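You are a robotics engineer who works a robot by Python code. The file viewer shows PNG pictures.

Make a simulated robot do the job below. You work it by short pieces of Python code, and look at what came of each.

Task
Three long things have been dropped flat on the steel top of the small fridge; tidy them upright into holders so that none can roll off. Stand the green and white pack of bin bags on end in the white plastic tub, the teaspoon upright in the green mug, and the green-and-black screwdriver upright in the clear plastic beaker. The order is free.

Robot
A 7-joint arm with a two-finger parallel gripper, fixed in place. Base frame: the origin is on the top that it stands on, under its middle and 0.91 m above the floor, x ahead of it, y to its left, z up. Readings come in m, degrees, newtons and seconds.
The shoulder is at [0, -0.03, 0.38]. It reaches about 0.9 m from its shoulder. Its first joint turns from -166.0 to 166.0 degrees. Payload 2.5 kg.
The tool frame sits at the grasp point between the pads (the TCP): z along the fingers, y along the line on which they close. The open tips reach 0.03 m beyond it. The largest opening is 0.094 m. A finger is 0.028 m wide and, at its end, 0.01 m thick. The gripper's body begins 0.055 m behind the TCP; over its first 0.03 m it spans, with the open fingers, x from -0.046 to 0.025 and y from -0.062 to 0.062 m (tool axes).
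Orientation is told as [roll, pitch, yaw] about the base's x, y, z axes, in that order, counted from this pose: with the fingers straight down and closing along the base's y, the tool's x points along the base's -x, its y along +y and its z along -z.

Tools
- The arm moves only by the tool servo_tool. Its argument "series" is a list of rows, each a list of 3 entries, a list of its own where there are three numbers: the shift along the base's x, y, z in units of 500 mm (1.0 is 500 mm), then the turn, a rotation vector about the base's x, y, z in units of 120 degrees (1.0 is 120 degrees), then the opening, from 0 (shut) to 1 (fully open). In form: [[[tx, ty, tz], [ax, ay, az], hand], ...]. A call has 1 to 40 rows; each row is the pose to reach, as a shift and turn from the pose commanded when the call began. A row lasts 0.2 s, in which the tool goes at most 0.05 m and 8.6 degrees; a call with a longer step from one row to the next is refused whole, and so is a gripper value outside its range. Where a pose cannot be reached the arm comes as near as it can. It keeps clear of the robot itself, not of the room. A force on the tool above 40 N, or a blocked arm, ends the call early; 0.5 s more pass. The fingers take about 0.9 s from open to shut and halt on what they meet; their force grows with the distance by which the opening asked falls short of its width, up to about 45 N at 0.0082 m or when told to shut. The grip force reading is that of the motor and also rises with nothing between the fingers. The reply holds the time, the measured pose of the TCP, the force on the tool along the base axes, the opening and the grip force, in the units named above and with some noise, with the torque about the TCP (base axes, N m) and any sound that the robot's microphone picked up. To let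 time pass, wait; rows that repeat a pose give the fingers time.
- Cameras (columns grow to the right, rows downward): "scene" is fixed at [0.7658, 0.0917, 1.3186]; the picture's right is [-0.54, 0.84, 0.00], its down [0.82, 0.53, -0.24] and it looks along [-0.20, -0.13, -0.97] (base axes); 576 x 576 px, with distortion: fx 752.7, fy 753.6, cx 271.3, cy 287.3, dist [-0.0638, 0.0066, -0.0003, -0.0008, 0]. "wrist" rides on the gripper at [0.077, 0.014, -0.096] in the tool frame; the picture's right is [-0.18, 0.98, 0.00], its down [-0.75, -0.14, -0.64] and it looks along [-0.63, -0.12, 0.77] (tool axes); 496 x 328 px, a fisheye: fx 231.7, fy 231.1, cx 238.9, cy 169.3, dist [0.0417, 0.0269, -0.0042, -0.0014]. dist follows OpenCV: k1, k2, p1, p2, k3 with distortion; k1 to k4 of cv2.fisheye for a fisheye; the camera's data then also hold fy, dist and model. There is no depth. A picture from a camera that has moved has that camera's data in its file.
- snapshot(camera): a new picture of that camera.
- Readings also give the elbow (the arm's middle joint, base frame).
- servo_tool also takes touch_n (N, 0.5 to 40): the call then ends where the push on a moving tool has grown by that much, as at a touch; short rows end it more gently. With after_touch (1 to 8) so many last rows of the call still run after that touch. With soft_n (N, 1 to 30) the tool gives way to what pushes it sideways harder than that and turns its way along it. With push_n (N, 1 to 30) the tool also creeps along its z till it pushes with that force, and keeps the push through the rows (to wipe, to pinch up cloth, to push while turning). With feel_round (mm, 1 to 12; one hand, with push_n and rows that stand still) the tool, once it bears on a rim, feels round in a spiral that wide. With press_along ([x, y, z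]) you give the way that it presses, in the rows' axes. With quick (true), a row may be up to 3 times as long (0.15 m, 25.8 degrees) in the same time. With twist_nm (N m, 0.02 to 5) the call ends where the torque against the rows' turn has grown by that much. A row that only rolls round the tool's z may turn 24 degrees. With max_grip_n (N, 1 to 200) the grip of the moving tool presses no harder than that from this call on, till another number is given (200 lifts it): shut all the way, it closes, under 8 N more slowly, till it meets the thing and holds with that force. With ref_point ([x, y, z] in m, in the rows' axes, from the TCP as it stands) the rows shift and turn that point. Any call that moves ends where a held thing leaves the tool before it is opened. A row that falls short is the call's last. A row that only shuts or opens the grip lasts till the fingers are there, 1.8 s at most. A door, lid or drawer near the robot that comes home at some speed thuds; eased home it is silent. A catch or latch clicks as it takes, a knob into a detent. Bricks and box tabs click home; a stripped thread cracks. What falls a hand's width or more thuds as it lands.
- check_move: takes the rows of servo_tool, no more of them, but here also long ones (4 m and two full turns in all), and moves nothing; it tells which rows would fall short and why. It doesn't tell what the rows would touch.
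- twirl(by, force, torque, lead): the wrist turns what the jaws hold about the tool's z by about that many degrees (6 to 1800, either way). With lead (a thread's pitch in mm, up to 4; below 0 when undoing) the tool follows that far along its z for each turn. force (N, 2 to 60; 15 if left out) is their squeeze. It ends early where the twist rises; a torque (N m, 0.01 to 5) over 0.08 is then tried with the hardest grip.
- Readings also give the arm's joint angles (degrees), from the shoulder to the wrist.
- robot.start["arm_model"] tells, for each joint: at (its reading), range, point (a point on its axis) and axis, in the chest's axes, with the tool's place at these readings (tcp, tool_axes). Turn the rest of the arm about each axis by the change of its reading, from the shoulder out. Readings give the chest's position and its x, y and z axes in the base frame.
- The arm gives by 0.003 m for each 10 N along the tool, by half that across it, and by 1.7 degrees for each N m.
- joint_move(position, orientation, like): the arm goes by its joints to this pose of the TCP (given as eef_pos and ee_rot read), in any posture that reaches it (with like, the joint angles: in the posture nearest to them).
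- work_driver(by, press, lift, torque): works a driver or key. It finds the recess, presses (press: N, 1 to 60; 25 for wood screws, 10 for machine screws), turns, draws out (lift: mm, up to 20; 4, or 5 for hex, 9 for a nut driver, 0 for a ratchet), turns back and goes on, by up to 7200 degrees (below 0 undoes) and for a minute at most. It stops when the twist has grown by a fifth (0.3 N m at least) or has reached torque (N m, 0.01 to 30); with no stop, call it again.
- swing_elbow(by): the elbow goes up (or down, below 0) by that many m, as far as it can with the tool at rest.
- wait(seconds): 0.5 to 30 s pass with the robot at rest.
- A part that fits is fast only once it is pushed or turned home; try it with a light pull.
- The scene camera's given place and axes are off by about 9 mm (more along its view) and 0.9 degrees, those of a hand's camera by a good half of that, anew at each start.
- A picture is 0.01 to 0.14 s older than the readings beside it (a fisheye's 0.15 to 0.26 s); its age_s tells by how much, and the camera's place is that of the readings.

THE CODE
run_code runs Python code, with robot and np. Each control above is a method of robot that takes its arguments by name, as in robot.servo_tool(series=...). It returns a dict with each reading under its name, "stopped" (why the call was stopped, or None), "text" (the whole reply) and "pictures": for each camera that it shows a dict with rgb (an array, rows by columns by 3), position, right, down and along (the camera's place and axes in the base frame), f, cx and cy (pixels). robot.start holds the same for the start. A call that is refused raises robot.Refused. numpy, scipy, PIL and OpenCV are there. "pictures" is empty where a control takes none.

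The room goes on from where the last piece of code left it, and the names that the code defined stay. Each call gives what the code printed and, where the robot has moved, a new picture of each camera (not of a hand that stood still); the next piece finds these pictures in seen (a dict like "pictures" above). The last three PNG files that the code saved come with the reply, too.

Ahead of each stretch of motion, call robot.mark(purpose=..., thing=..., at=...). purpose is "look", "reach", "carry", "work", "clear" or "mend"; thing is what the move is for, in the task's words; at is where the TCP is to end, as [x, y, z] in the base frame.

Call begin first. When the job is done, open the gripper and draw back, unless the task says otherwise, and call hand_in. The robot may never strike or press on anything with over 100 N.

Request:
begin()

```text
The code runs in /workdir/runs/start0.
time_s: 0.0
eef_pos: [0.3849, 0.1764, 0.3405]
ee_rot: [-0.1, 0.0, 0.1]
contact_force: [-0.4, 0.3, 0.5]
torque: [0.01, 0.0, -0.02]
gripper_width: 0.094
grasp_force: 0.0
joint angles: [-27.3, 19.1, 1.2, 108.5, -0.5, 52.4, 28.7]
elbow: [0.1385, 0.0416, 0.7161]
chest position: [-0.0003, 0.0014, 0.3804]
chest axes: [[1.0, 0.0, 0.0], [0.0, 1.0, 0.0], [0.0, 0.0, 1.0]]
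at 0 s; pictures: scene, wrist
```

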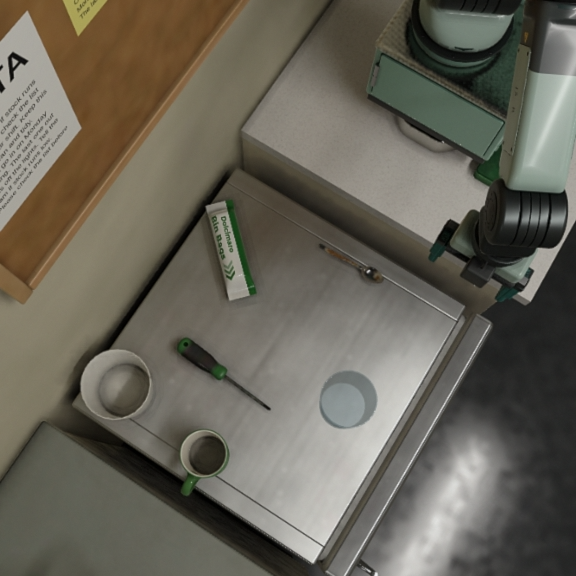

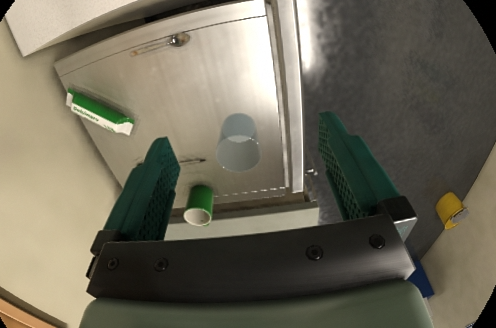

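```python
import numpy as np, cv2
from PIL import Image
S=robot.start
for k,v in S.items():
    if k!='pictures': print(k,v)
for c,p in S['pictures'].items():
    print(c,{k:(v if k!='rgb' else v.shape) for k,v in p.items()})
def save(p,name,box=None,s=3):
    im=Image.fromarray(p['rgb'])
    if box: im=im.crop(box)
    im=im.resize((im.width*s,im.height*s),Image.BICUBIC); im.save(name)
save(S['pictures']['scene'],'a.png',(60,160,510,576),3)
save(S['pictures']['wrist'],'b.png',None,3)
```

```text
stopped None
text time_s: 0.0
eef_pos: [0.3849, 0.1764, 0.3405]
ee_rot: [-0.1, 0.0, 0.1]
contact_force: [-0.4, 0.3, 0.5]
torque: [0.01, 0.0, -0.02]
gripper_width: 0.094
grasp_force: 0.0
joint angles: [-27.3, 19.1, 1.2, 108.5, -0.5, 52.4, 28.7]
elbow: [0.1385, 0.0416, 0.7161]
chest position: [-0.0003, 0.0014, 0.3804]
chest axes: [[1.0, 0.0, 0.0], [0.0, 1.0, 0.0], [0.0, 0.0, 1.0]]
time_s 0.0
eef_pos [0.3849, 0.1764, 0.3405]
ee_rot [-0.1, 0.0, 0.1]
contact_force [-0.4, 0.3, 0.5]
torque [0.01, 0.0, -0.02]
gripper_width 0.094
grasp_force 0.0
joint angles [-27.3, 19.1, 1.2, 108.5, -0.5, 52.4, 28.7]
elbow [0.1385, 0.0416, 0.7161]
chest position [-0.0003, 0.0014, 0.3804]
chest axes [[1.0, 0.0, 0.0], [0.0, 1.0, 0.0], [0.0, 0.0, 1.0]]
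arm_model {'at': [-27.31, 19.08, 1.16, 108.51, -0.48, 52.41, 28.7], 'range': [[-164.0, 164.0], [-84.0, 118.0], [-147.0, 147.0], [2.0, 147.0], [-164.0, 164.0], [-115.0, 115.0], [-172.0, 172.0]], 'point': [[0.0, -0.03, -0.11], [0.0, -0.03, 0.0], [0.0319, -0.0135, 0.1037], [0.1372, 0.0417, 0.3334], [0.2294, 0.0918, 0.2997], [0.3827, 0.1758, 0.1652], [0.3827, 0.1758, 0.0952]], 'axis': [[0.0, 0.0, -1.0], [-0.4589, 0.8885, 0.0], [0.2905, 0.15, 0.9451], [-0.4758, 0.8795, 0.0066], [0.6951, 0.3806, -0.6099], [-0.4803, 0.8771, 0.0], [0.0, 0.0, -1.0]], 'slides': [False, False, False, False, False, False, False], 'tcp': [0.3827, 0.1758, -0.0398], 'tool_axes': [[-1.0, 0.0, 0.0], [0.0, 1.0, 0.0], [0.0, 0.0, -1.0]]}
scene {'position': array([0.7658, 0.0917, 1.3186]), 'right': array([-0.5409,  0.8411,  0.    ]), 'down': array([ 0.8167,  0.5252, -0.239 ]), 'along': array([-0.2011, -0.1293, -0.971 ]), 'f': 752.7, 'cx': 271.3, 'cy': 287.3, 'fy': 753.6, 'dist': array([-0.0638,  0.0066, -0.0003, -0.0008,  0.    ]), 'model': 'radial', 'age_s': 0.034, 'rgb': (576, 576, 3)}
wrist {'position': array([0.3068, 0.1909, 0.4362]), 'right': array([1.841e-01, 9.829e-01, 3.000e-04]), 'down': array([ 0.7536, -0.1414,  0.6419]), 'along': array([ 0.631 , -0.118 , -0.7668]), 'f': 231.7, 'cx': 238.9, 'cy': 169.3, 'fy': 231.1, 'dist': array([ 0.0417,  0.0269, -0.0042, -0.0014]), 'model': 'fisheye', 'age_s': 0.235, 'rgb': (328, 496, 3)}
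at 0 s; pictures: a.png, b.png
```

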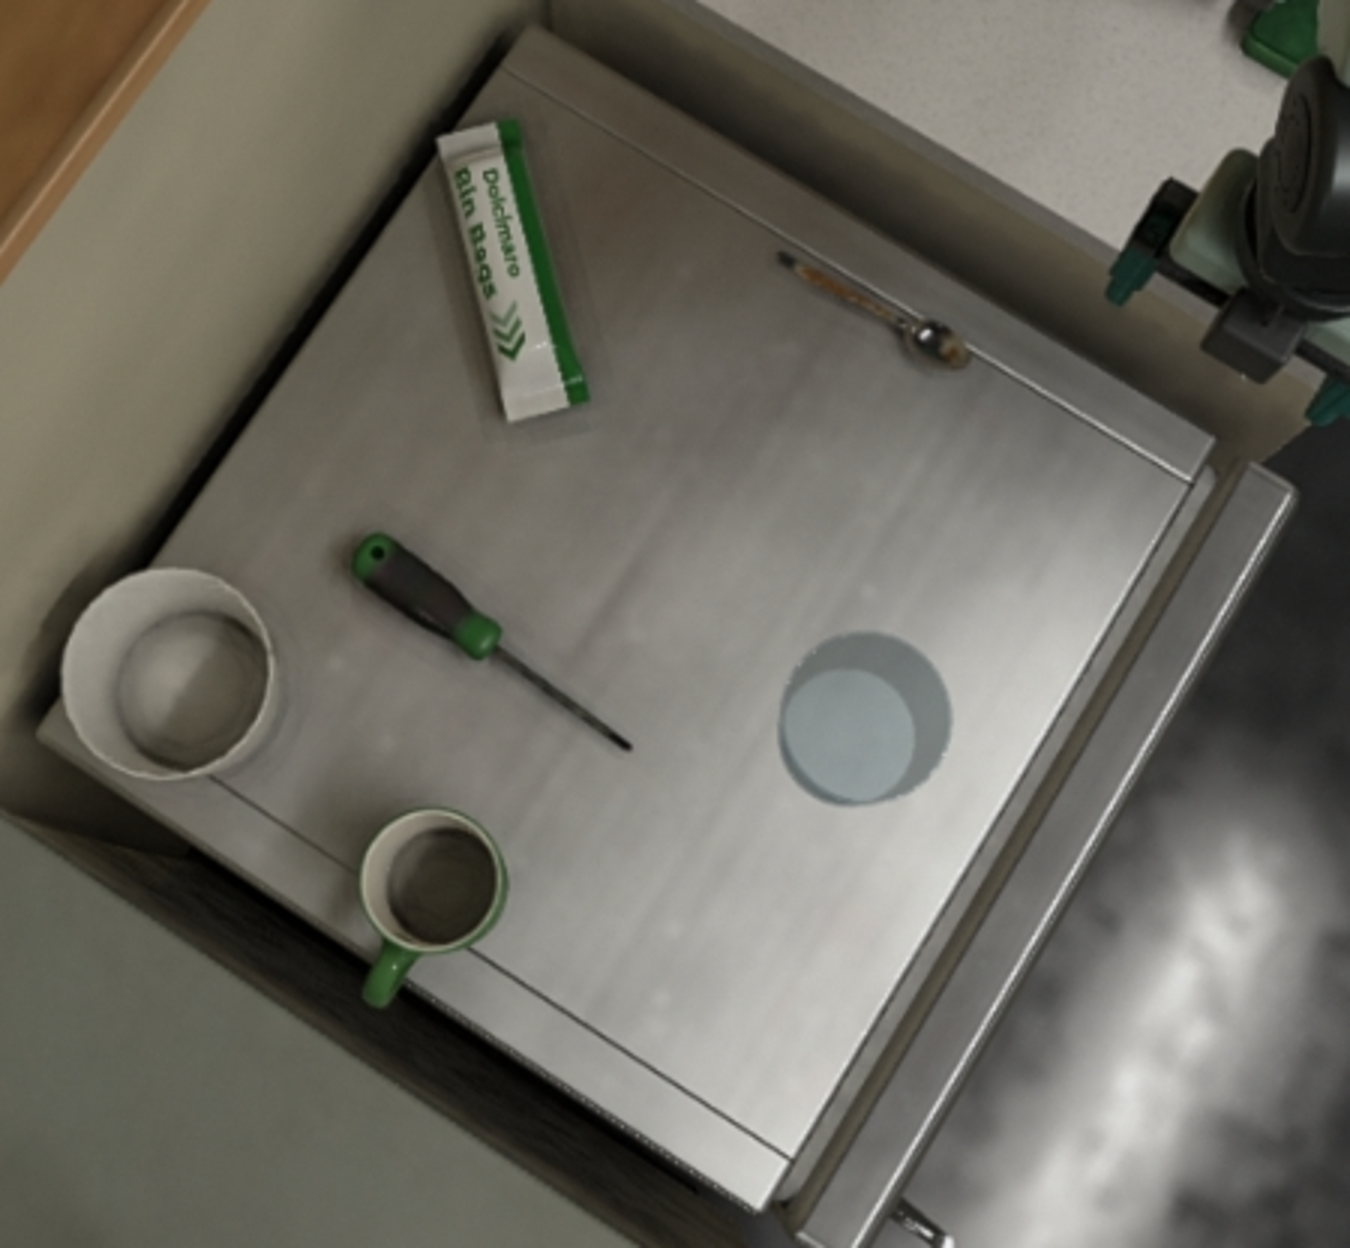

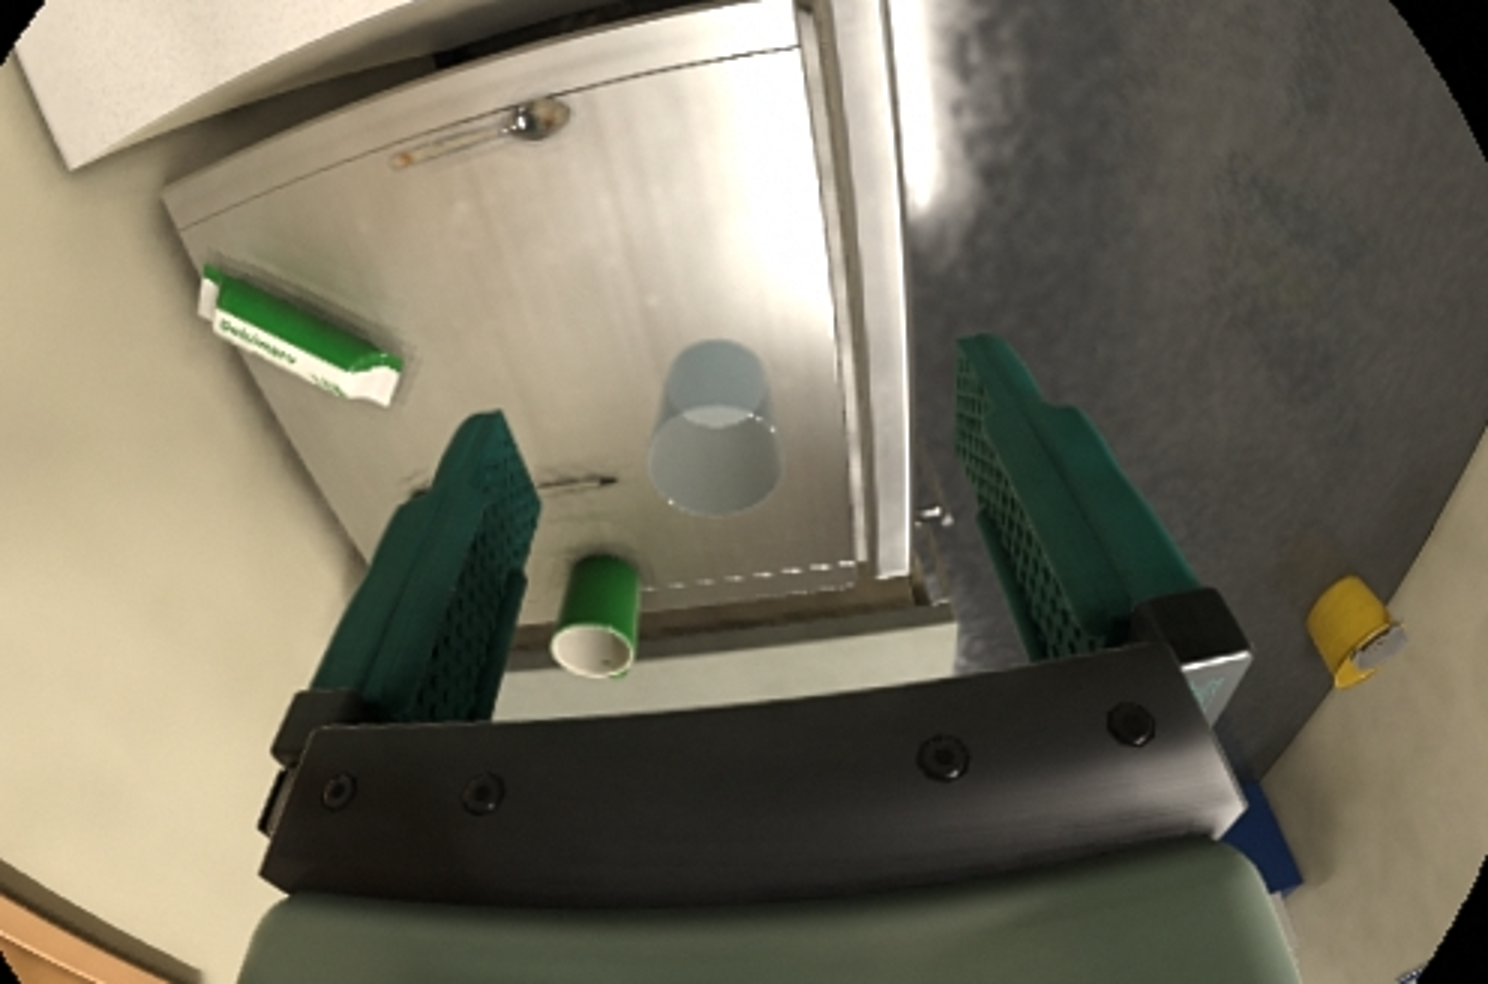

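```python
def Kof(p): return np.array([[p['f'],0,p['cx']],[0,p['fy'],p['cy']],[0,0,1.]])
def Rof(p): return np.stack([p['right'],p['down'],p['along']],1)
def ray(p,uv):
    pts=np.array(uv,float).reshape(-1,1,2)
    if p['model']=='fisheye': n=cv2.fisheye.undistortPoints(pts,Kof(p),np.array(p['dist']))
    else: n=cv2.undistortPoints(pts,Kof(p),np.array(p['dist']))
    n=n.reshape(-1,2); d=np.c_[n,np.ones(len(n))]@Rof(p).T
    d/=np.linalg.norm(d,axis=1,keepdims=True)
    return d[0] if np.ndim(uv)==1 else d
def proj(p,X):
    X=np.array(X,float).reshape(-1,3); c=(X-p['position'])@Rof(p)
    if p['model']=='fisheye':
        r=np.hypot(c[:,0],c[:,1]); th=np.arctan2(r,c[:,2]); k=p['dist']
        td=th*(1+k[0]*th**2+k[1]*th**4+k[2]*th**6+k[3]*th**8)
        return np.c_[p['f']*td*c[:,0]/r+p['cx'],p['fy']*td*c[:,1]/r+p['cy']]
    return cv2.projectPoints(c,np.zeros(3),np.zeros(3),Kof(p),np.array(p['dist']))[0].reshape(-1,2)
def onz(p,uv,z):
    d=ray(p,uv); o=np.array(p['position'])
    if d.ndim==1: return o+d*(z-o[2])/d[2]
    return o+d*((z-o[2])/d[:,2])[:,None]
def tri(obs):
    A=np.zeros((3,3));b=np.zeros(3);L=[]
    for p,uv in obs:
        d=ray(p,uv);M=np.eye(3)-np.outer(d,d);A+=M;b+=M@p['position'];L.append((M,np.array(p['position'])))
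    X=np.linalg.solve(A,b); return X,[round(float(np.linalg.norm(M@(X-o))),4) for M,o in L]
sc=S['pictures']['scene']; w0=S['pictures']['wrist']
def A(x,y): return ((x+.5)/3-.5+60,(y+.5)/3-.5+160)
def B(x,y): return ((x+.5)/3-.5,(y+.5)/3-.5)
np.set_printoptions(precision=4,suppress=True)
pairs={'corner':(A(533,25),B(163,188)),'seamL':(A(503,68),B(180,232)),'seamR':(A(1192,483),B(800,46)),'seam far R':(A(790,1160),B(855,565)),
'tip':(A(632,748),B(617,481)),'spoon end':(A(780,257),B(391,162)),'spoon tip':(A(970,358),B(570,112)),'mug top':(A(433,880),B(592,650)),'beaker top':(A(865,718),B(715,461)),'beaker bot':(A(848,735),B(716,383)),
'pack c1':(A(590,402),B(403,360)),'pack c2':(A(508,421),B(388,406)),'pack c3':(A(517,120),B(206,265)),'pack c4':(A(438,137),B(198,316)),'counter':(A(550,-80),B(72,170))}
for k,(a,b) in pairs.items(): print(k,*tri([(sc,a),(w0,b)]))
```

```text
corner [ 0.3004 -0.2881 -0.0883] [0.0039, 0.0039]
seamL [ 0.3405 -0.2853 -0.0798] [0.0029, 0.0029]
seamR [ 0.3385  0.2404 -0.0848] [0.0021, 0.0021]
seam far R [ 0.8244  0.2383 -0.0704] [0.0002, 0.0002]
tip [ 0.6718  0.0288 -0.0681] [0.0005, 0.0005]
spoon end [ 0.3525 -0.0634 -0.0778] [0.0039, 0.0039]
spoon tip [ 0.3507  0.0783 -0.0669] [0.0012, 0.0012]
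mug top [ 0.8002 -0.0225  0.022 ] [0.0018, 0.0018]
beaker top [0.5934 0.1356 0.0341] [0.0003, 0.0003]
beaker bot [ 0.593   0.1362 -0.0778] [0.0002, 0.0002]
pack c1 [ 0.5051 -0.1103 -0.0556] [0.0025, 0.0025]
pack c2 [ 0.5435 -0.146  -0.0563] [0.0015, 0.0015]
pack c3 [ 0.3733 -0.2511 -0.0536] [0.003, 0.003]
pack c4 [ 0.4113 -0.2869 -0.0527] [0.0024, 0.0024]
counter [ 0.2565 -0.299  -0.014 ] [0.0056, 0.0056]
at 0 s; pictures: none, as the robot has not moved
```

```python
zt=-0.075
for k,uv,z in [('sd butt',A(356,545),zt+.013),('sd neck',A(497,648),zt+.013),('sd tip',A(632,748),zt+.008),('tub top',A(168,673),zt+.11),('tub bot',A(193,690),zt+.003),('mug top',A(433,880),zt+.097),('mug bot',A(441,886),zt+.006),('mug handle',A(378,1003),zt+.08),
  ('spoon end',A(780,257),zt+.005),('spoon tip',A(970,358),zt+.008),('board corner',(22,303),0.3),('far counter',(46,422),0.0),('far counter2',(268,575),0.0)]:
    print(k,onz(sc,uv,z))
print(np.linalg.norm(onz(sc,A(62,673),zt+.11)-onz(sc,A(275,673),zt+.11)),np.linalg.norm(onz(sc,A(361,880),zt+.097)-onz(sc,A(507,880),zt+.097)),np.linalg.norm(onz(sc,A(779,718),zt+.11)-onz(sc,A(951,718),zt+.11)))
save(sc,'a.png',(190,185,400,310),7)
save(sc,'b.png',(70,325,290,505),6)
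save(sc,'c.png',None,2)
```

```text
sd butt [ 0.6602 -0.1816 -0.062 ]
sd neck [ 0.6661 -0.0728 -0.062 ]
sd tip [ 0.6721  0.0294 -0.067 ]
tub top [ 0.7867 -0.2109  0.035 ]
tub bot [ 0.7885 -0.2171 -0.072 ]
mug top [ 0.8008 -0.0208  0.022 ]
mug bot [ 0.8036 -0.0227 -0.069 ]
mug handle [ 0.8748 -0.0104  0.005 ]
spoon end [ 0.3578 -0.0598 -0.07  ]
spoon tip [ 0.3501  0.0773 -0.067 ]
board corner [ 0.762  -0.3243  0.3   ]
far counter [ 0.9076 -0.2831  0.    ]
far counter2 [0.9098 0.178  0.    ]
0.12187138703069274 0.08224557513192317 0.09753223813308928
at 0 s; pictures: a.png, b.png, c.png
```

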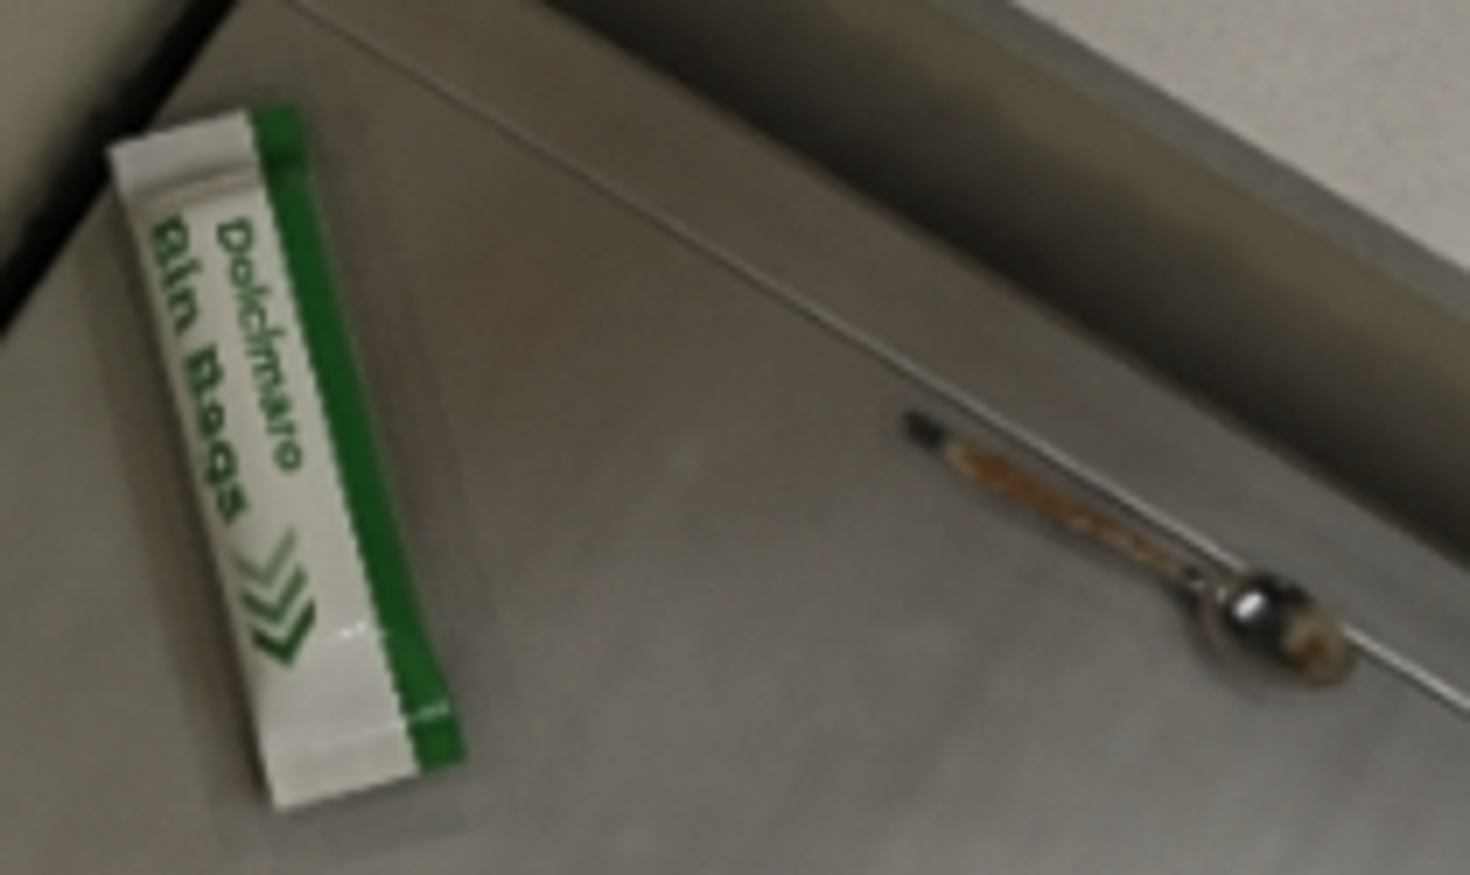

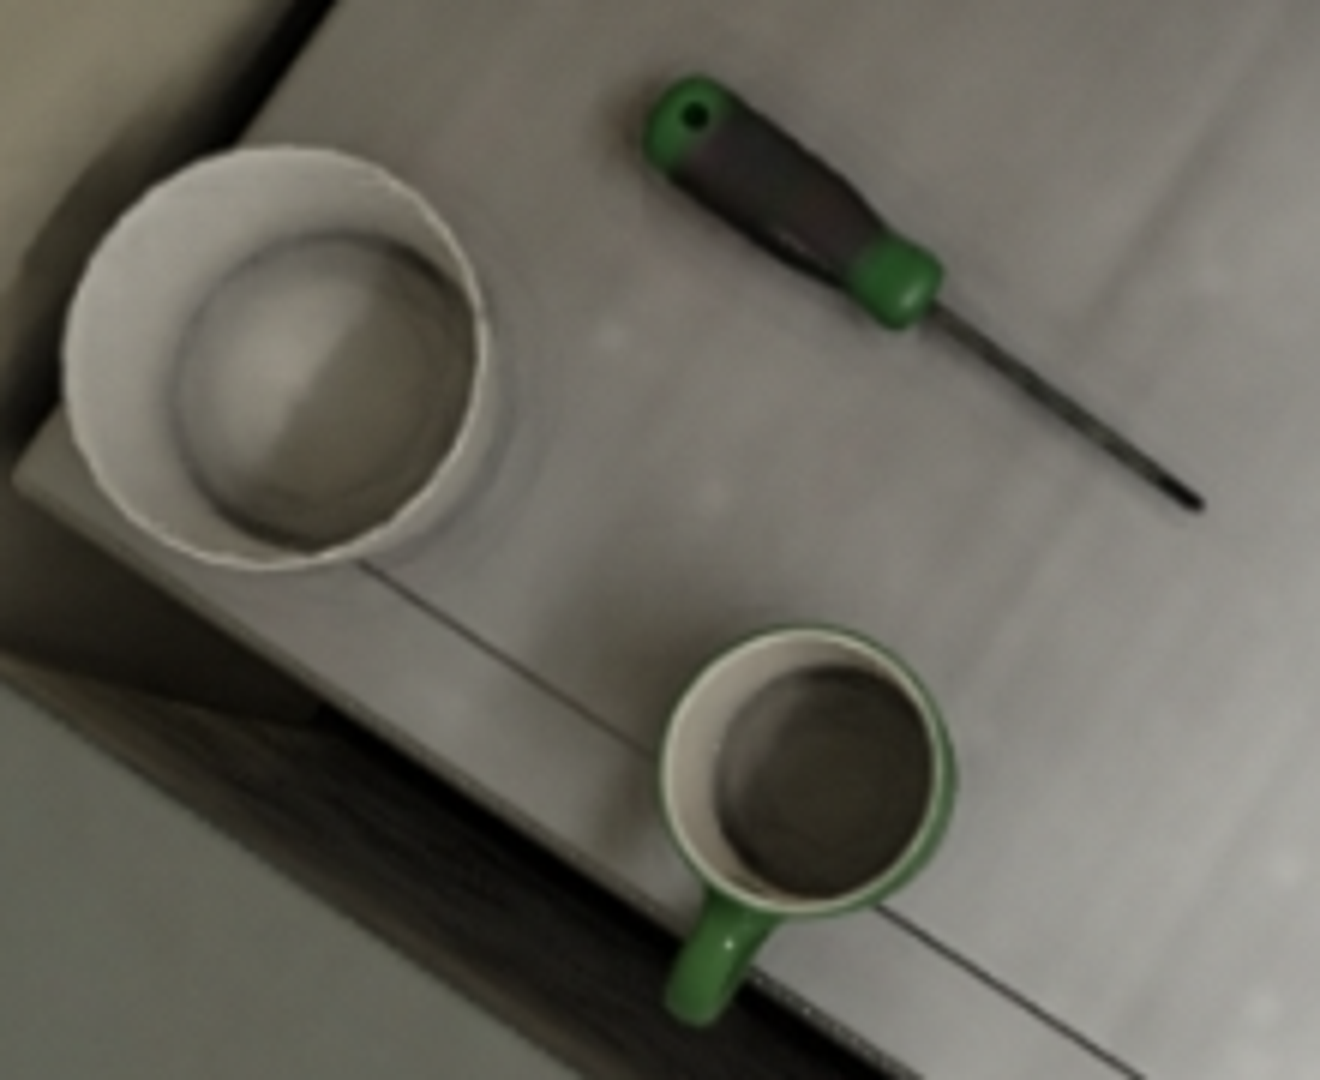

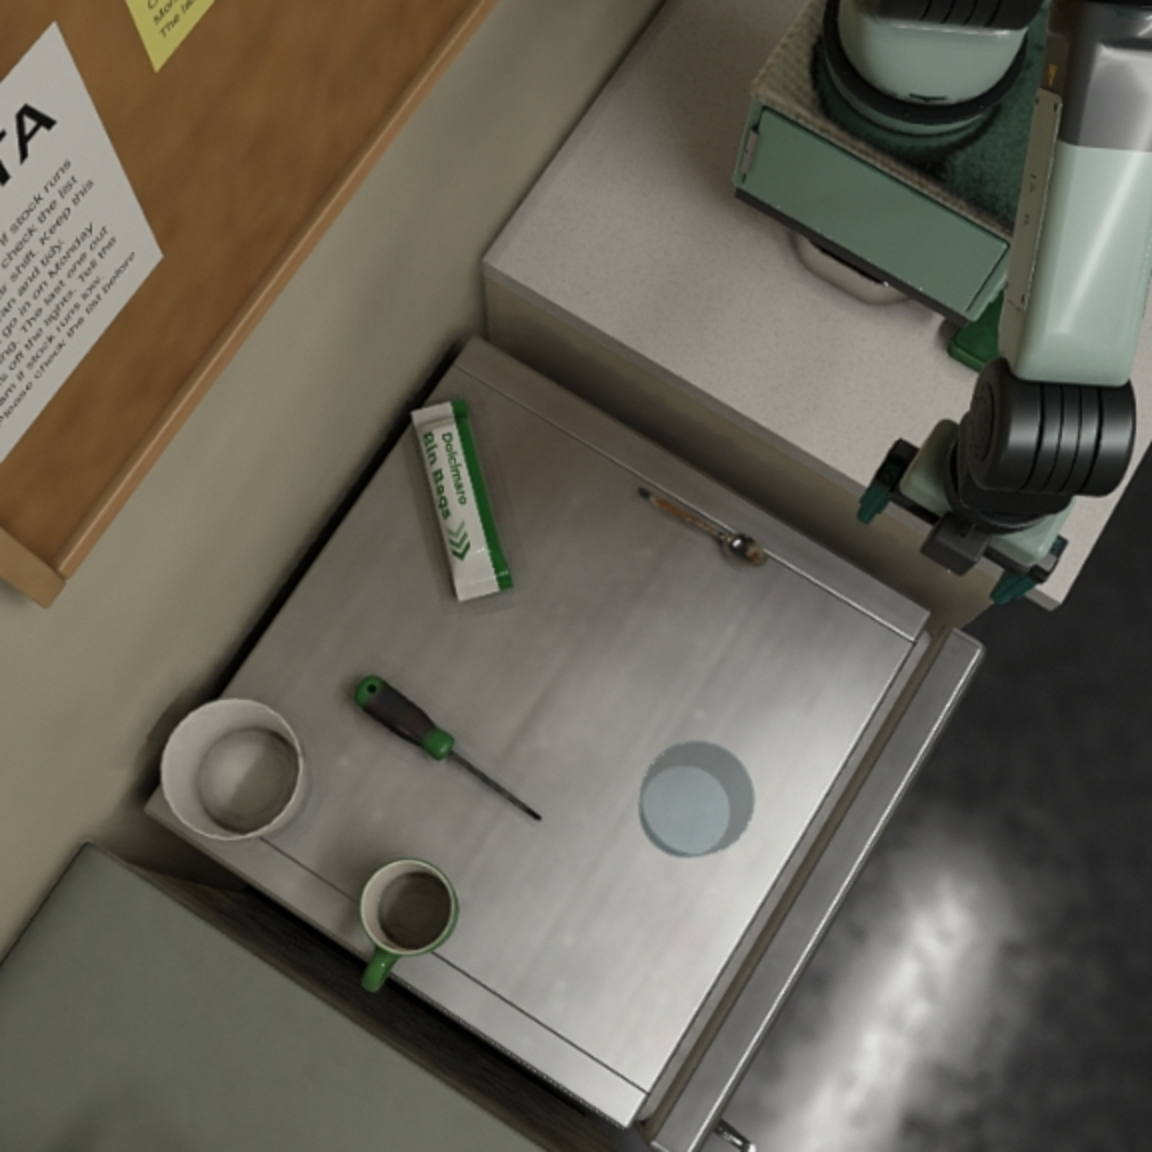

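```python
from scipy.spatial.transform import Rotation as Rot, Slerp
R0=np.diag([-1.,1,-1])
def Rrd(r): return Rot.from_euler('xyz',r['ee_rot'],degrees=True).as_matrix()@R0
def eul(R): return Rot.from_matrix(R@R0.T).as_euler('xyz',degrees=True)
def toolcam(p,r):
    R=Rrd(r); q=dict(p); q['position']=R.T@(p['position']-np.array(r['eef_pos']))
    for k in('right','down','along'): q[k]=R.T@p[k]
    return q
tc=toolcam(w0,S); print({k:tc[k] for k in('position','right','down','along')})
def rect(p,o,u,v,W,H,res):
    U,V=np.meshgrid(np.arange(W)*res,np.arange(H)*res)
    X=np.array(o)+U[...,None]*np.array(u)+V[...,None]*np.array(v)
    uv=proj(p,X.reshape(-1,3)).reshape(H,W,2).astype(np.float32)
    return cv2.remap(p['rgb'],uv[...,0],uv[...,1],cv2.INTER_CUBIC)
ims=[]
for y in(-0.047,0.047):
    im=rect(tc,[-0.04,y,-0.06],[1,0,0],[0,0,1],640,880,0.000125)
    im=np.clip(255*(im/255.)**0.6,0,255).astype(np.uint8).copy()
    for i in range(0,640,80): cv2.line(im,(i,0),(i,879),(255,255,0) if i==320 else (200,200,200),1)
    for i in range(0,880,80): cv2.line(im,(0,i),(639,i),(255,255,0) if i==480 else (200,200,200),1)
    ims.append(im)
Image.fromarray(np.hstack(ims)).save('a.png')
g=dict(w0); g['rgb']=np.clip(255*(w0['rgb']/255.)**0.6,0,255).astype(np.uint8)
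save(g,'b.png',(80,95,430,260),4)
save(w0,'c.png',(110,15,210,75),12)
```

```text
{'position': array([ 0.0781,  0.0145, -0.0957]), 'right': array([-0.1858,  0.9826, -0.002 ]), 'down': array([-0.7534, -0.1438, -0.6416]), 'along': array([-0.6308, -0.1178,  0.767 ])}
at 0 s; pictures: a.png, b.png, c.png
```

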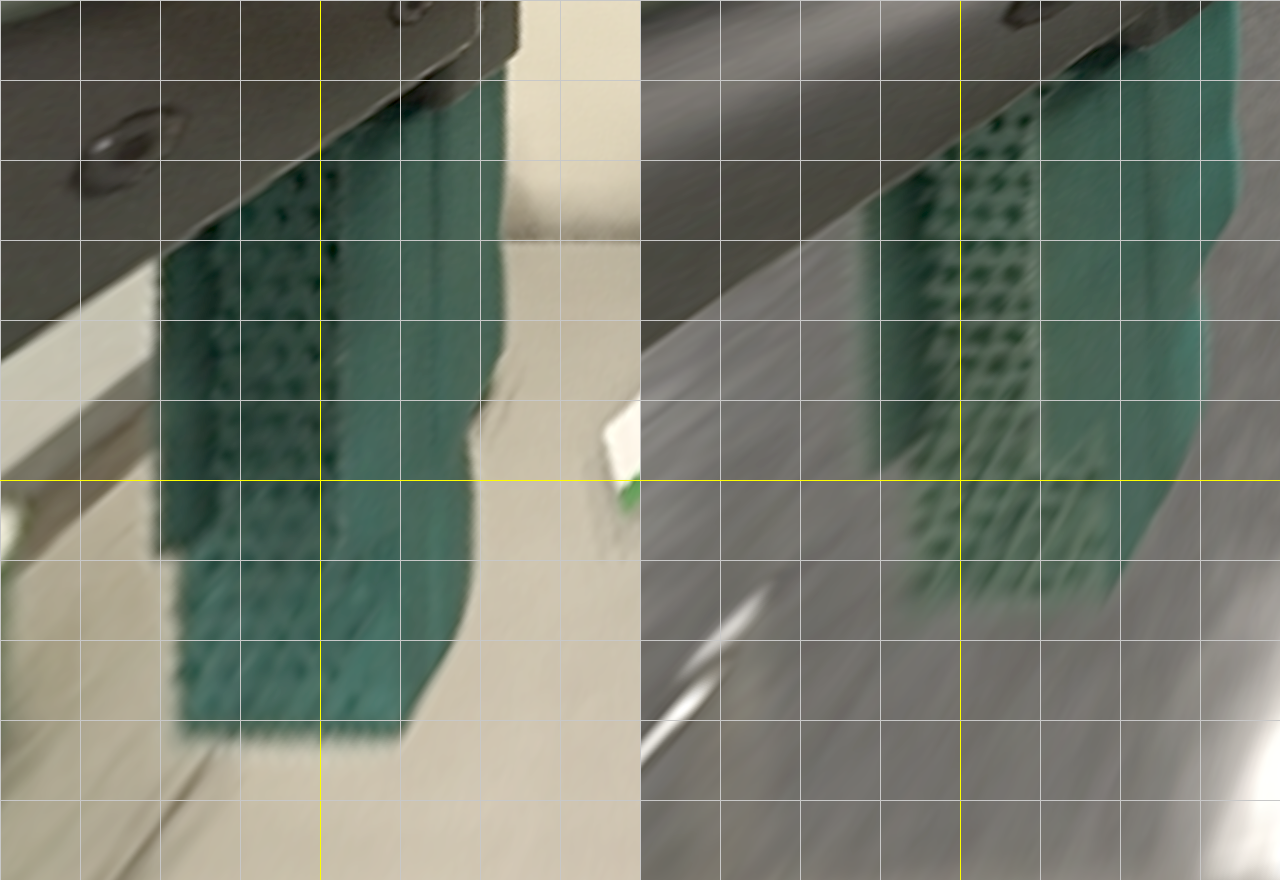

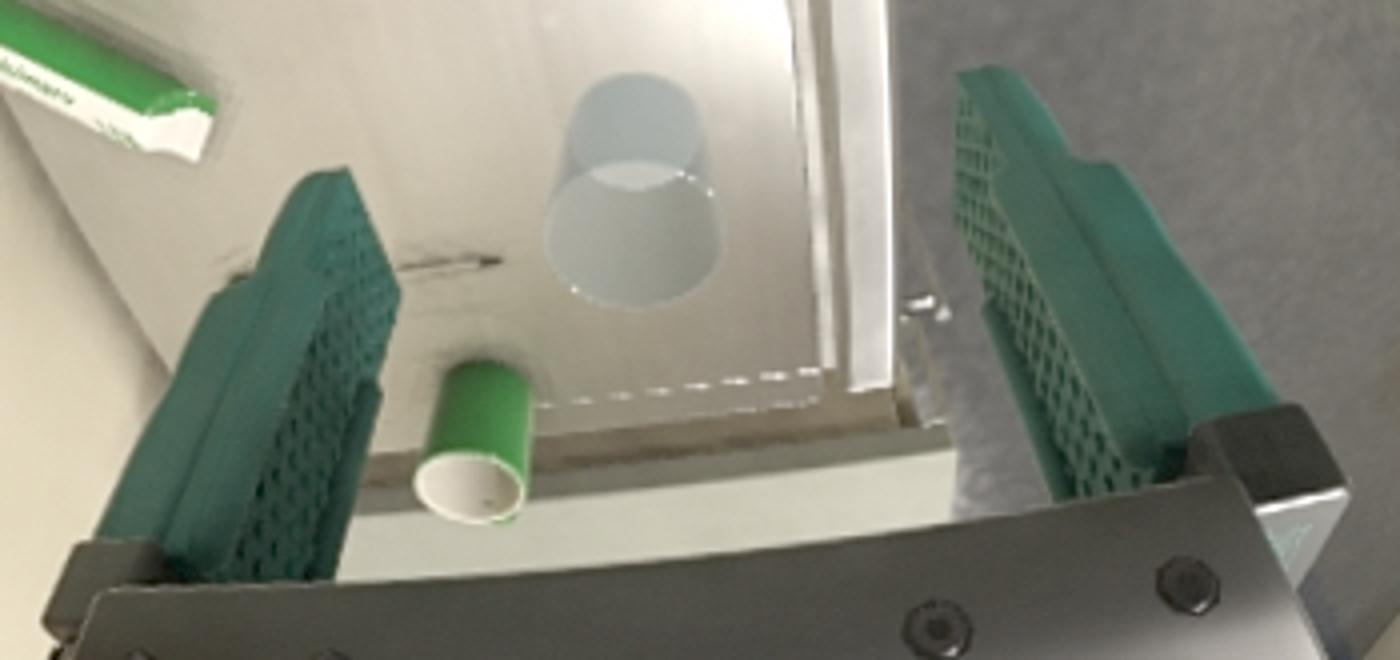

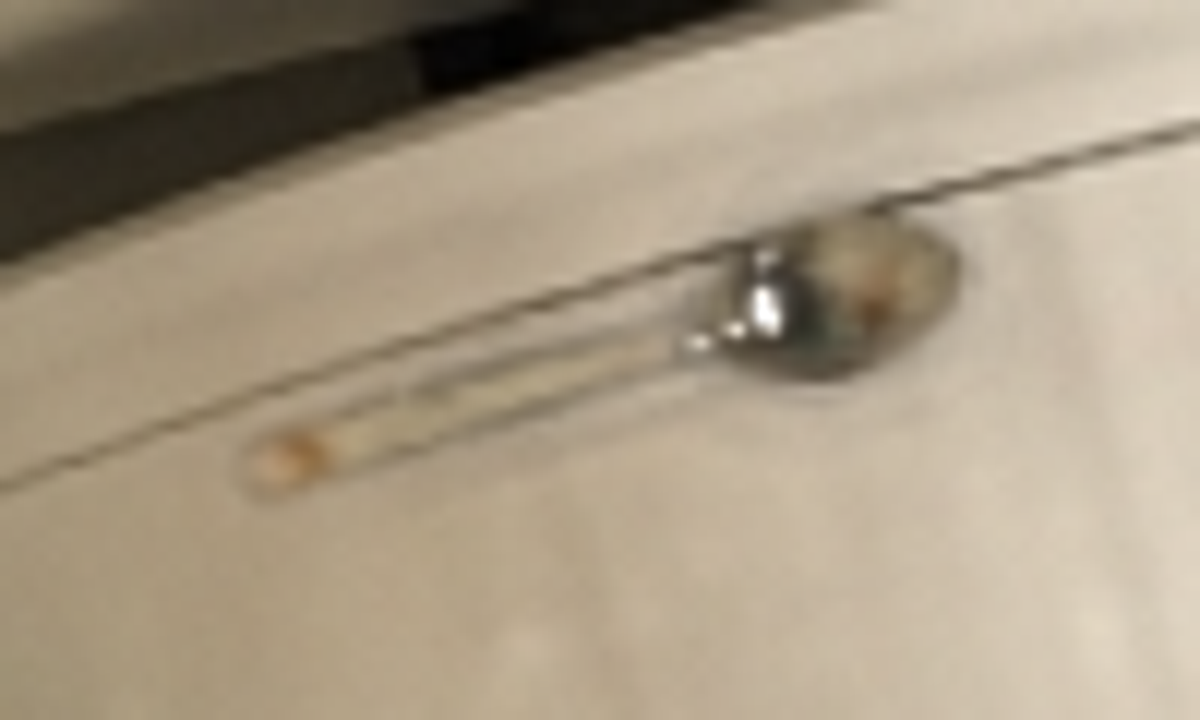

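```python
from scipy.optimize import least_squares
AM=S['arm_model']; CH=np.array([0,0,0.38])
def fk(q):
    T=np.eye(4); pts=[]
    for i in range(7):
        a=np.array(AM['axis'][i]);a=a/np.linalg.norm(a);p=np.array(AM['point'][i])
        pts.append(T[:3,:3]@p+T[:3,3]+CH)
        Ri=Rot.from_rotvec(a*np.radians(q[i]-AM['at'][i])).as_matrix();Ti=np.eye(4);Ti[:3,:3]=Ri;Ti[:3,3]=p-Ri@p;T=T@Ti
    return T[:3,:3]@np.array(AM['tcp'])+T[:3,3]+CH,T[:3,:3]@np.array(AM['tool_axes']).T,np.array(pts)
def ik(p,R,q0):
    rg=np.array(AM['range']);q0=np.clip(q0,rg[:,0]+.1,rg[:,1]-.1)
    def f(q):
        a,b,_=fk(q); return np.r_[(a-p)*1000,Rot.from_matrix(b@R.T).as_rotvec()*300,(q-q0)*0.02]
    s=least_squares(f,q0,bounds=(rg[:,0],rg[:,1])); return s.x,np.linalg.norm(s.fun[:6])
ez=np.array([0,0,1.])
def unit(v): v=np.array(v,float); return v/np.linalg.norm(v)
def Rgrasp(d,th,beta=0):
    d=unit(d);t=np.radians(th);z=np.sin(t)*d-np.cos(t)*ez;x=np.cos(t)*d+np.sin(t)*ez
    return Rot.from_rotvec(d*np.radians(beta)).as_matrix()@np.stack([x,np.cross(z,x),z],1)
def Rplace(yaw,phi):
    o=np.array([np.cos(np.radians(yaw)),np.sin(np.radians(yaw)),0]);t=np.radians(phi)
    z=np.sin(t)*o-np.cos(t)*ez;x=-np.cos(t)*o-np.sin(t)*ez
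    return np.stack([x,np.cross(z,x),z],1)
cur={'p':np.array(S['eef_pos']),'R':Rrd(S),'g':1.0,'q':np.array(S['joint angles'])}
from scipy.interpolate import PchipInterpolator
def path(wps,vs=0.042,vr=7.5,ease=True):
    "wps: list of (p,R,g); smooth path through them -> list of poses"
    P=[cur['p']]+[np.array(w[0],float) for w in wps];Rs=[cur['R']]+[w[1] for w in wps];G=[cur['g']]+[w[2] for w in wps]
    L=[0]
    for i in range(1,len(P)):
        L.append(L[-1]+max(np.linalg.norm(P[i]-P[i-1])/vs,np.degrees(Rot.from_matrix(Rs[i]@Rs[i-1].T).magnitude())/vr,1e-3))
    fp=PchipInterpolator(L,np.array(P));sl=Slerp(L,Rot.from_matrix(np.array(Rs)))
    n=max(1,int(np.ceil(L[-1])))
    while True:
        w=np.ones(n)
        if ease and n>=4: w[0]=.5;w[-1]=.35;w[-2]=.7
        s=np.clip(np.cumsum(w)/w.sum()*L[-1],0,L[-1])
        out=[(fp(t),sl(t).as_matrix(),float(np.interp(t,L,G))) for t in s]
        pp=[cur['p']]+[o[0] for o in out];rr=[cur['R']]+[o[1] for o in out]
        if max(np.linalg.norm(pp[i+1]-pp[i]) for i in range(n))<=min(0.049,vs*1.17) and max(np.degrees(Rot.from_matrix(rr[i+1]@rr[i].T).magnitude()) for i in range(n))<=min(8.4,vr*1.12): return out
        n+=1
def rows(ps): return [[((p-cur['p'])/0.5).tolist(),(np.degrees(Rot.from_matrix(R@cur['R'].T).as_rotvec())/120).tolist(),float(g)] for p,R,g in ps]
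log=[]
def run(ps,**kw):
    r=robot.servo_tool(series=rows(ps),**kw)
    if r['stopped']: cur['p']=np.array(r['eef_pos']);cur['R']=Rrd(r);cur['g']=ps[-1][2]
    else: cur['p'],cur['R'],cur['g']=np.array(ps[-1][0]),ps[-1][1],ps[-1][2]
    cur['q']=np.array(r['joint angles']);log.append(r);print(r['text']);return r
def simq(ps,q=None,show=3):
    q=cur['q'] if q is None else q
    for i,(p,R,g) in enumerate(ps):
        q,e=ik(p,R,q)
        if i%show==0 or i==len(ps)-1: print(i,p.round(3),q.round(0),'err',round(e,1),'elbow',fk(q)[2][3].round(2),'wrist',fk(q)[2][5].round(2))
    return q
q0=np.array([0,50,0,50,0,10,0.])
for nm,p,R in [('spoon',[0.357,-0.04,-0.042],Rgrasp([-0.056,.998,0],30)),('mug60',[0.79,-0.02,0.06],Rplace(0,60)),('mug45',[0.79,-0.02,0.06],Rplace(0,45)),
 ('sd',[0.66,-0.14,-0.04],Rgrasp([0.056,.998,0],20,-15)),('sd',[0.66,-0.14,-0.04],Rgrasp([0.056,.998,0],25,-20)),('beaker',[0.593,0.136,0.09],Rplace(15,70)),('pack',[0.49,-0.165,-0.04],Rgrasp([-.684,-.729,0],35)),('tub',[0.787,-0.213,0.09],Rplace(-13,55))]:
    q,e=ik(np.array(p),R,q0);print(nm,q.round(0),round(e,1),fk(q)[2][[3,5]].round(3).tolist())
```

```text
spoon [ 35.  74.  19. 111.  35.  13.  25.] 0.0 [[0.304, -0.225, 0.446], [0.363, -0.142, 0.136]]
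mug60 [ -1.  84.  -1.  53.   2. -18.  -0.] 0.0 [[0.367, -0.022, 0.378], [0.612, -0.02, 0.163]]
mug45 [-1. 85. -1. 44.  1.  7.  1.] 0.0 [[0.367, -0.022, 0.377], [0.645, -0.02, 0.205]]
sd [18. 91.  6. 40. 26. 43. 53.] 0.0 [[0.347, -0.141, 0.333], [0.606, -0.207, 0.146]]
sd [23. 92. 12. 43. 29. 40. 43.] 0.0 [[0.34, -0.163, 0.333], [0.592, -0.223, 0.135]]
beaker [-12.  69.   4. 106.   0. -64.  -4.] 0.0 [[0.346, 0.047, 0.478], [0.407, 0.086, 0.16]]
pack [  0.  84.  -9.  64. -20.  57. -35.] 0.0 [[0.368, -0.036, 0.38], [0.57, -0.079, 0.128]]
tub [13. 83.  0. 47. -1. -5.  0.] 0.0 [[0.358, -0.114, 0.387], [0.623, -0.175, 0.208]]
at 0 s; pictures: none, as the robot has not moved
```

```python
dsp=unit([-0.04,1,0]); Rsp=Rgrasp(dsp,30)
ps=path([([0.356,-0.045,0.04],Rsp,0.45)])
print(len(ps)); simq(ps)
r=robot.check_move(series=rows(ps)); print(r)
```

```text
13
0 [0.384 0.167 0.327] [-26.  20.   1. 110.   1.  51.  29.] err 0.0 elbow [0.14 0.04 0.71] wrist [0.39 0.16 0.53]
3 [0.376 0.109 0.249] [-16.  26.  -0. 119.  15.  40.  29.] err 0.0 elbow [0.18 0.02 0.69] wrist [0.4  0.08 0.45]
6 [0.369 0.052 0.171] [ -1.  36.   3. 124.  31.  30.  24.] err 0.0 elbow [ 0.24 -0.03  0.66] wrist [ 0.39 -0.01  0.37]
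9 [ 0.361 -0.006  0.093] [ 17.  49.   9. 123.  45.  24.  17.] err 0.0 elbow [ 0.29 -0.11  0.59] wrist [ 0.38 -0.09  0.28]
12 [ 0.356 -0.045  0.04 ] [ 29.  59.  12. 120.  52.  22.  15.] err 0.0 elbow [ 0.3  -0.18  0.54] wrist [ 0.36 -0.15  0.22]
{'stopped': None, 'text': 'every row is in reach', 'every row is in reach': '', 'pictures': {}}
at 0 s; pictures: scene, wrist
```

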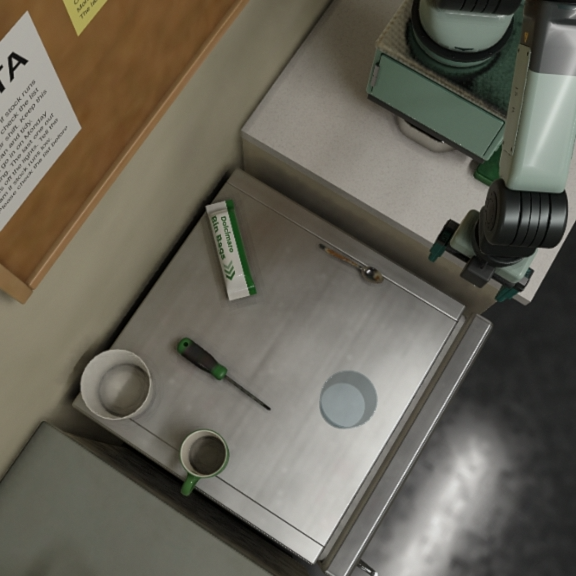

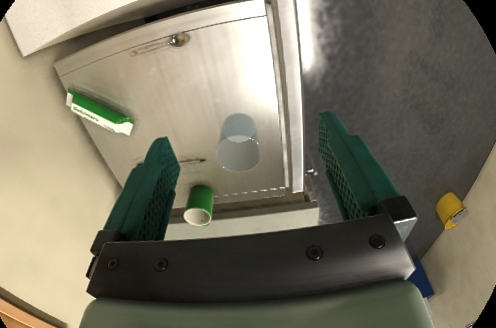

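```python
robot.mark(purpose='reach',thing='teaspoon',at=[0.356,-0.045,0.04])
r1=run(ps)
w1=robot.snapshot(camera='wrist'); print(w1.keys()); 
w1=w1['pictures']['wrist']; s1=robot.snapshot(camera='scene')['pictures']['scene']
save(w1,'a.png',None,3)
```

```text
time_s: 3.5
eef_pos: [0.3541, -0.046, 0.0402]
ee_rot: [-0.2, 30.3, -87.8]
contact_force: [-0.1, -0.3, 0.3]
torque: [0.02, 0.01, 0.0]
gripper_width: 0.0422
grasp_force: 0.0
joint angles: [28.3, 59.2, 11.0, 119.9, 52.6, 22.8, 13.7]
elbow: [0.2954, -0.1838, 0.5333]
joints allow a turn about the tool's z of: [170.0, -300.0]
chest position: [-0.0003, 0.0014, 0.3804]
chest axes: [[1.0, 0.0, 0.0], [0.0, 1.0, 0.0], [0.0, 0.0, 1.0]]
dict_keys(['stopped', 'text', 'taken', 'pictures'])
at 3 s; pictures: scene, wrist, a.png
```

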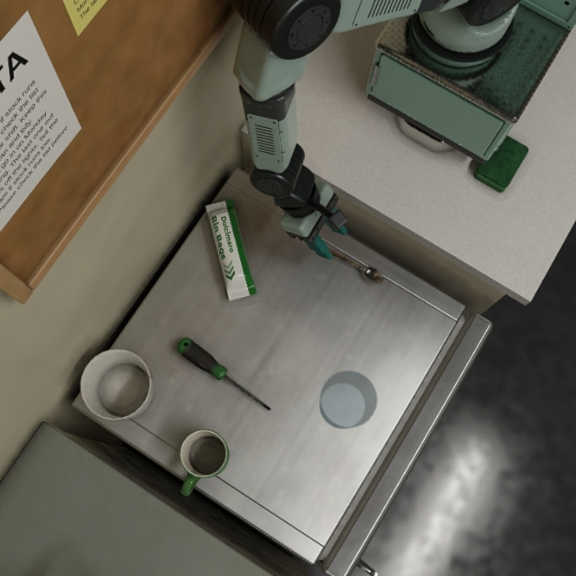

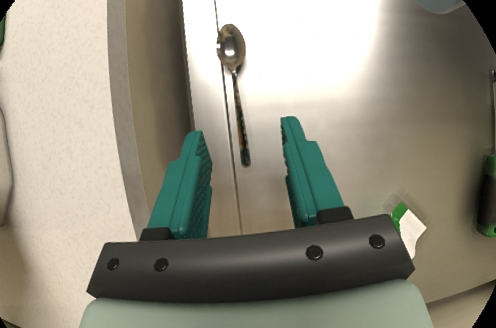

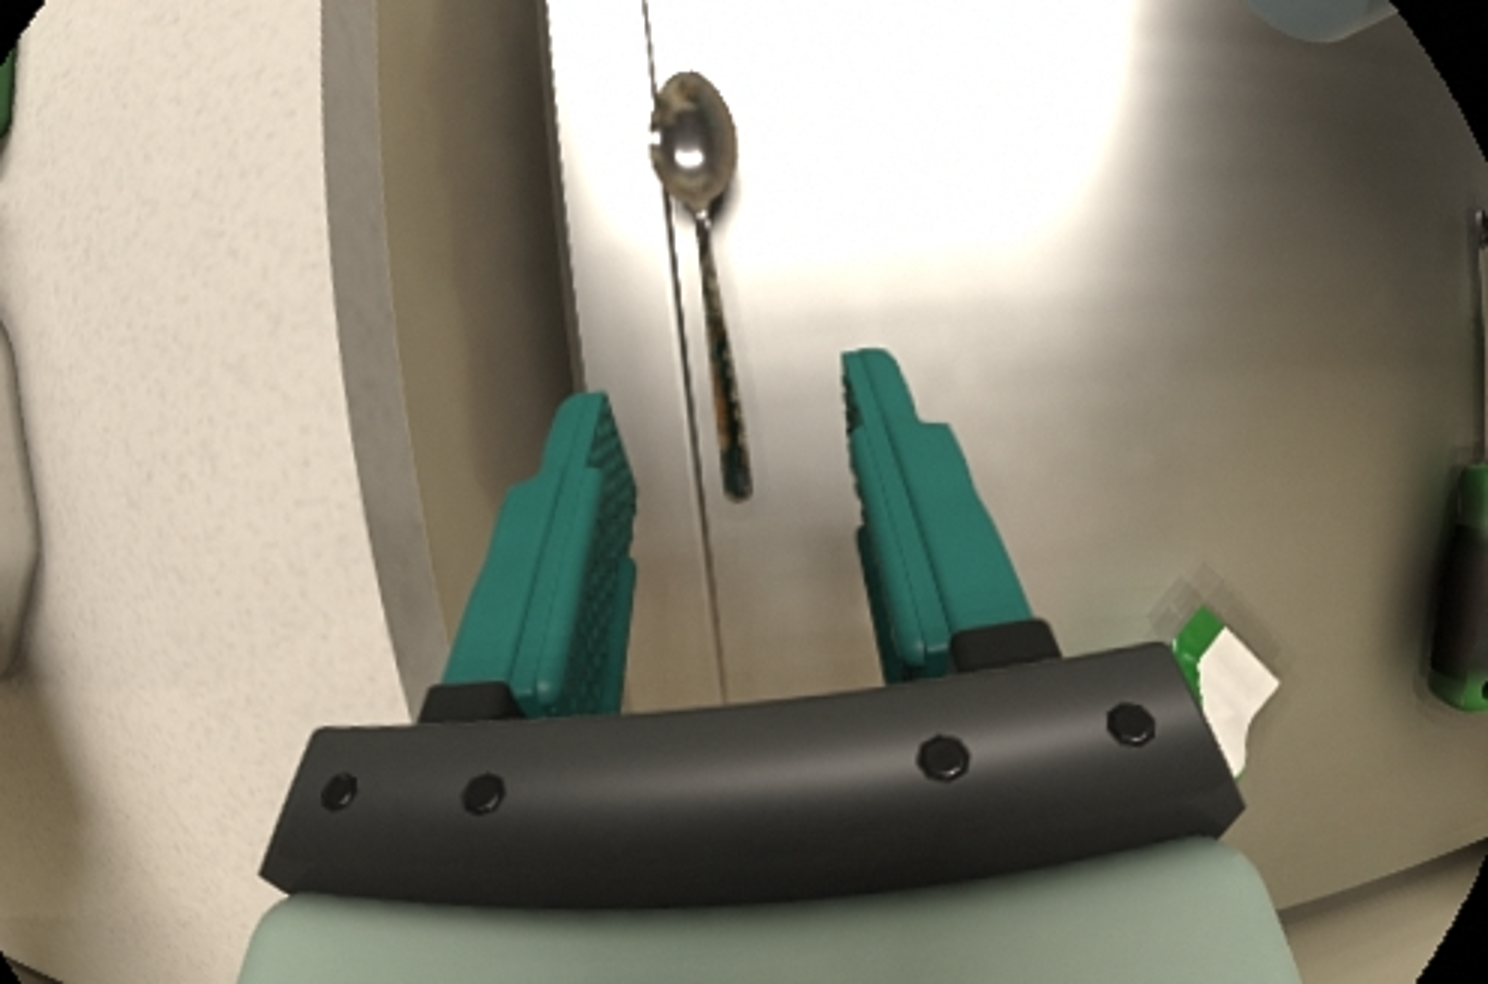

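```python
def crop(p,box,s,name=None,marks=None,gam=1.0):
    rgb=np.clip(255*(p['rgb']/255.)**gam,0,255).astype(np.uint8)
    x0,y0,x1,y1=box
    im=cv2.resize(rgb[y0:y1,x0:x1],None,fx=s,fy=s,interpolation=cv2.INTER_CUBIC).copy()
    for x in range((x0//10+1)*10,x1,10):
        X=int((x-x0+.5)*s);cv2.line(im,(X,0),(X,8),(255,255,0),1);cv2.putText(im,str(x),(X-14,22),0,0.42,(255,255,0),1)
    for y in range((y0//10+1)*10,y1,10):
        Y=int((y-y0+.5)*s);cv2.line(im,(0,Y),(8,Y),(255,255,0),1);cv2.putText(im,str(y),(10,Y+4),0,0.42,(255,255,0),1)
    if marks is not None:
        for u,v in np.reshape(marks,(-1,2)):
            if abs(u)<5000 and abs(v)<5000: cv2.circle(im,(int((u-x0+.5)*s),int((v-y0+.5)*s)),2,(255,0,0),-1)
    if name: Image.fromarray(im).save(name)
    return im
def tips(r):
    w=r['gripper_width']/2
    return np.array([[.014,-w,.03],[-.014,-w,.03],[.014,w,.03],[-.014,w,.03]])@Rrd(r).T+r['eef_pos']
print(proj(s1,tips(r1)),proj(sc,tips(S)),proj(w1,tips(r1)),proj(w0,tips(S)))
crop(s1,(275,185,395,290),10,'a.png',proj(s1,tips(r1)),0.7)
crop(sc,(420,205,545,310),10,'b.png',proj(sc,tips(S)),0.7)
crop(w1,(175,15,320,200),7,'c.png',proj(w1,tips(r1)),0.8);
```

```text
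[[349.1993 230.4239]
 [336.91   226.4286]
 [337.8387 249.7253]
 [325.6029 245.4724]] [[445.7868 243.2687]
 [436.0075 259.4207]
 [504.133  278.2937]
 [494.6141 294.7973]] [[201.2468 119.3201]
 [212.3716 155.0016]
 [269.5351 107.8967]
 [274.0714 145.7816]] [[163.4835 132.9442]
 [177.7922 165.8486]
 [311.1895 108.0033]
 [311.5958 145.557 ]]
at 3 s; pictures: a.png, b.png, c.png
```

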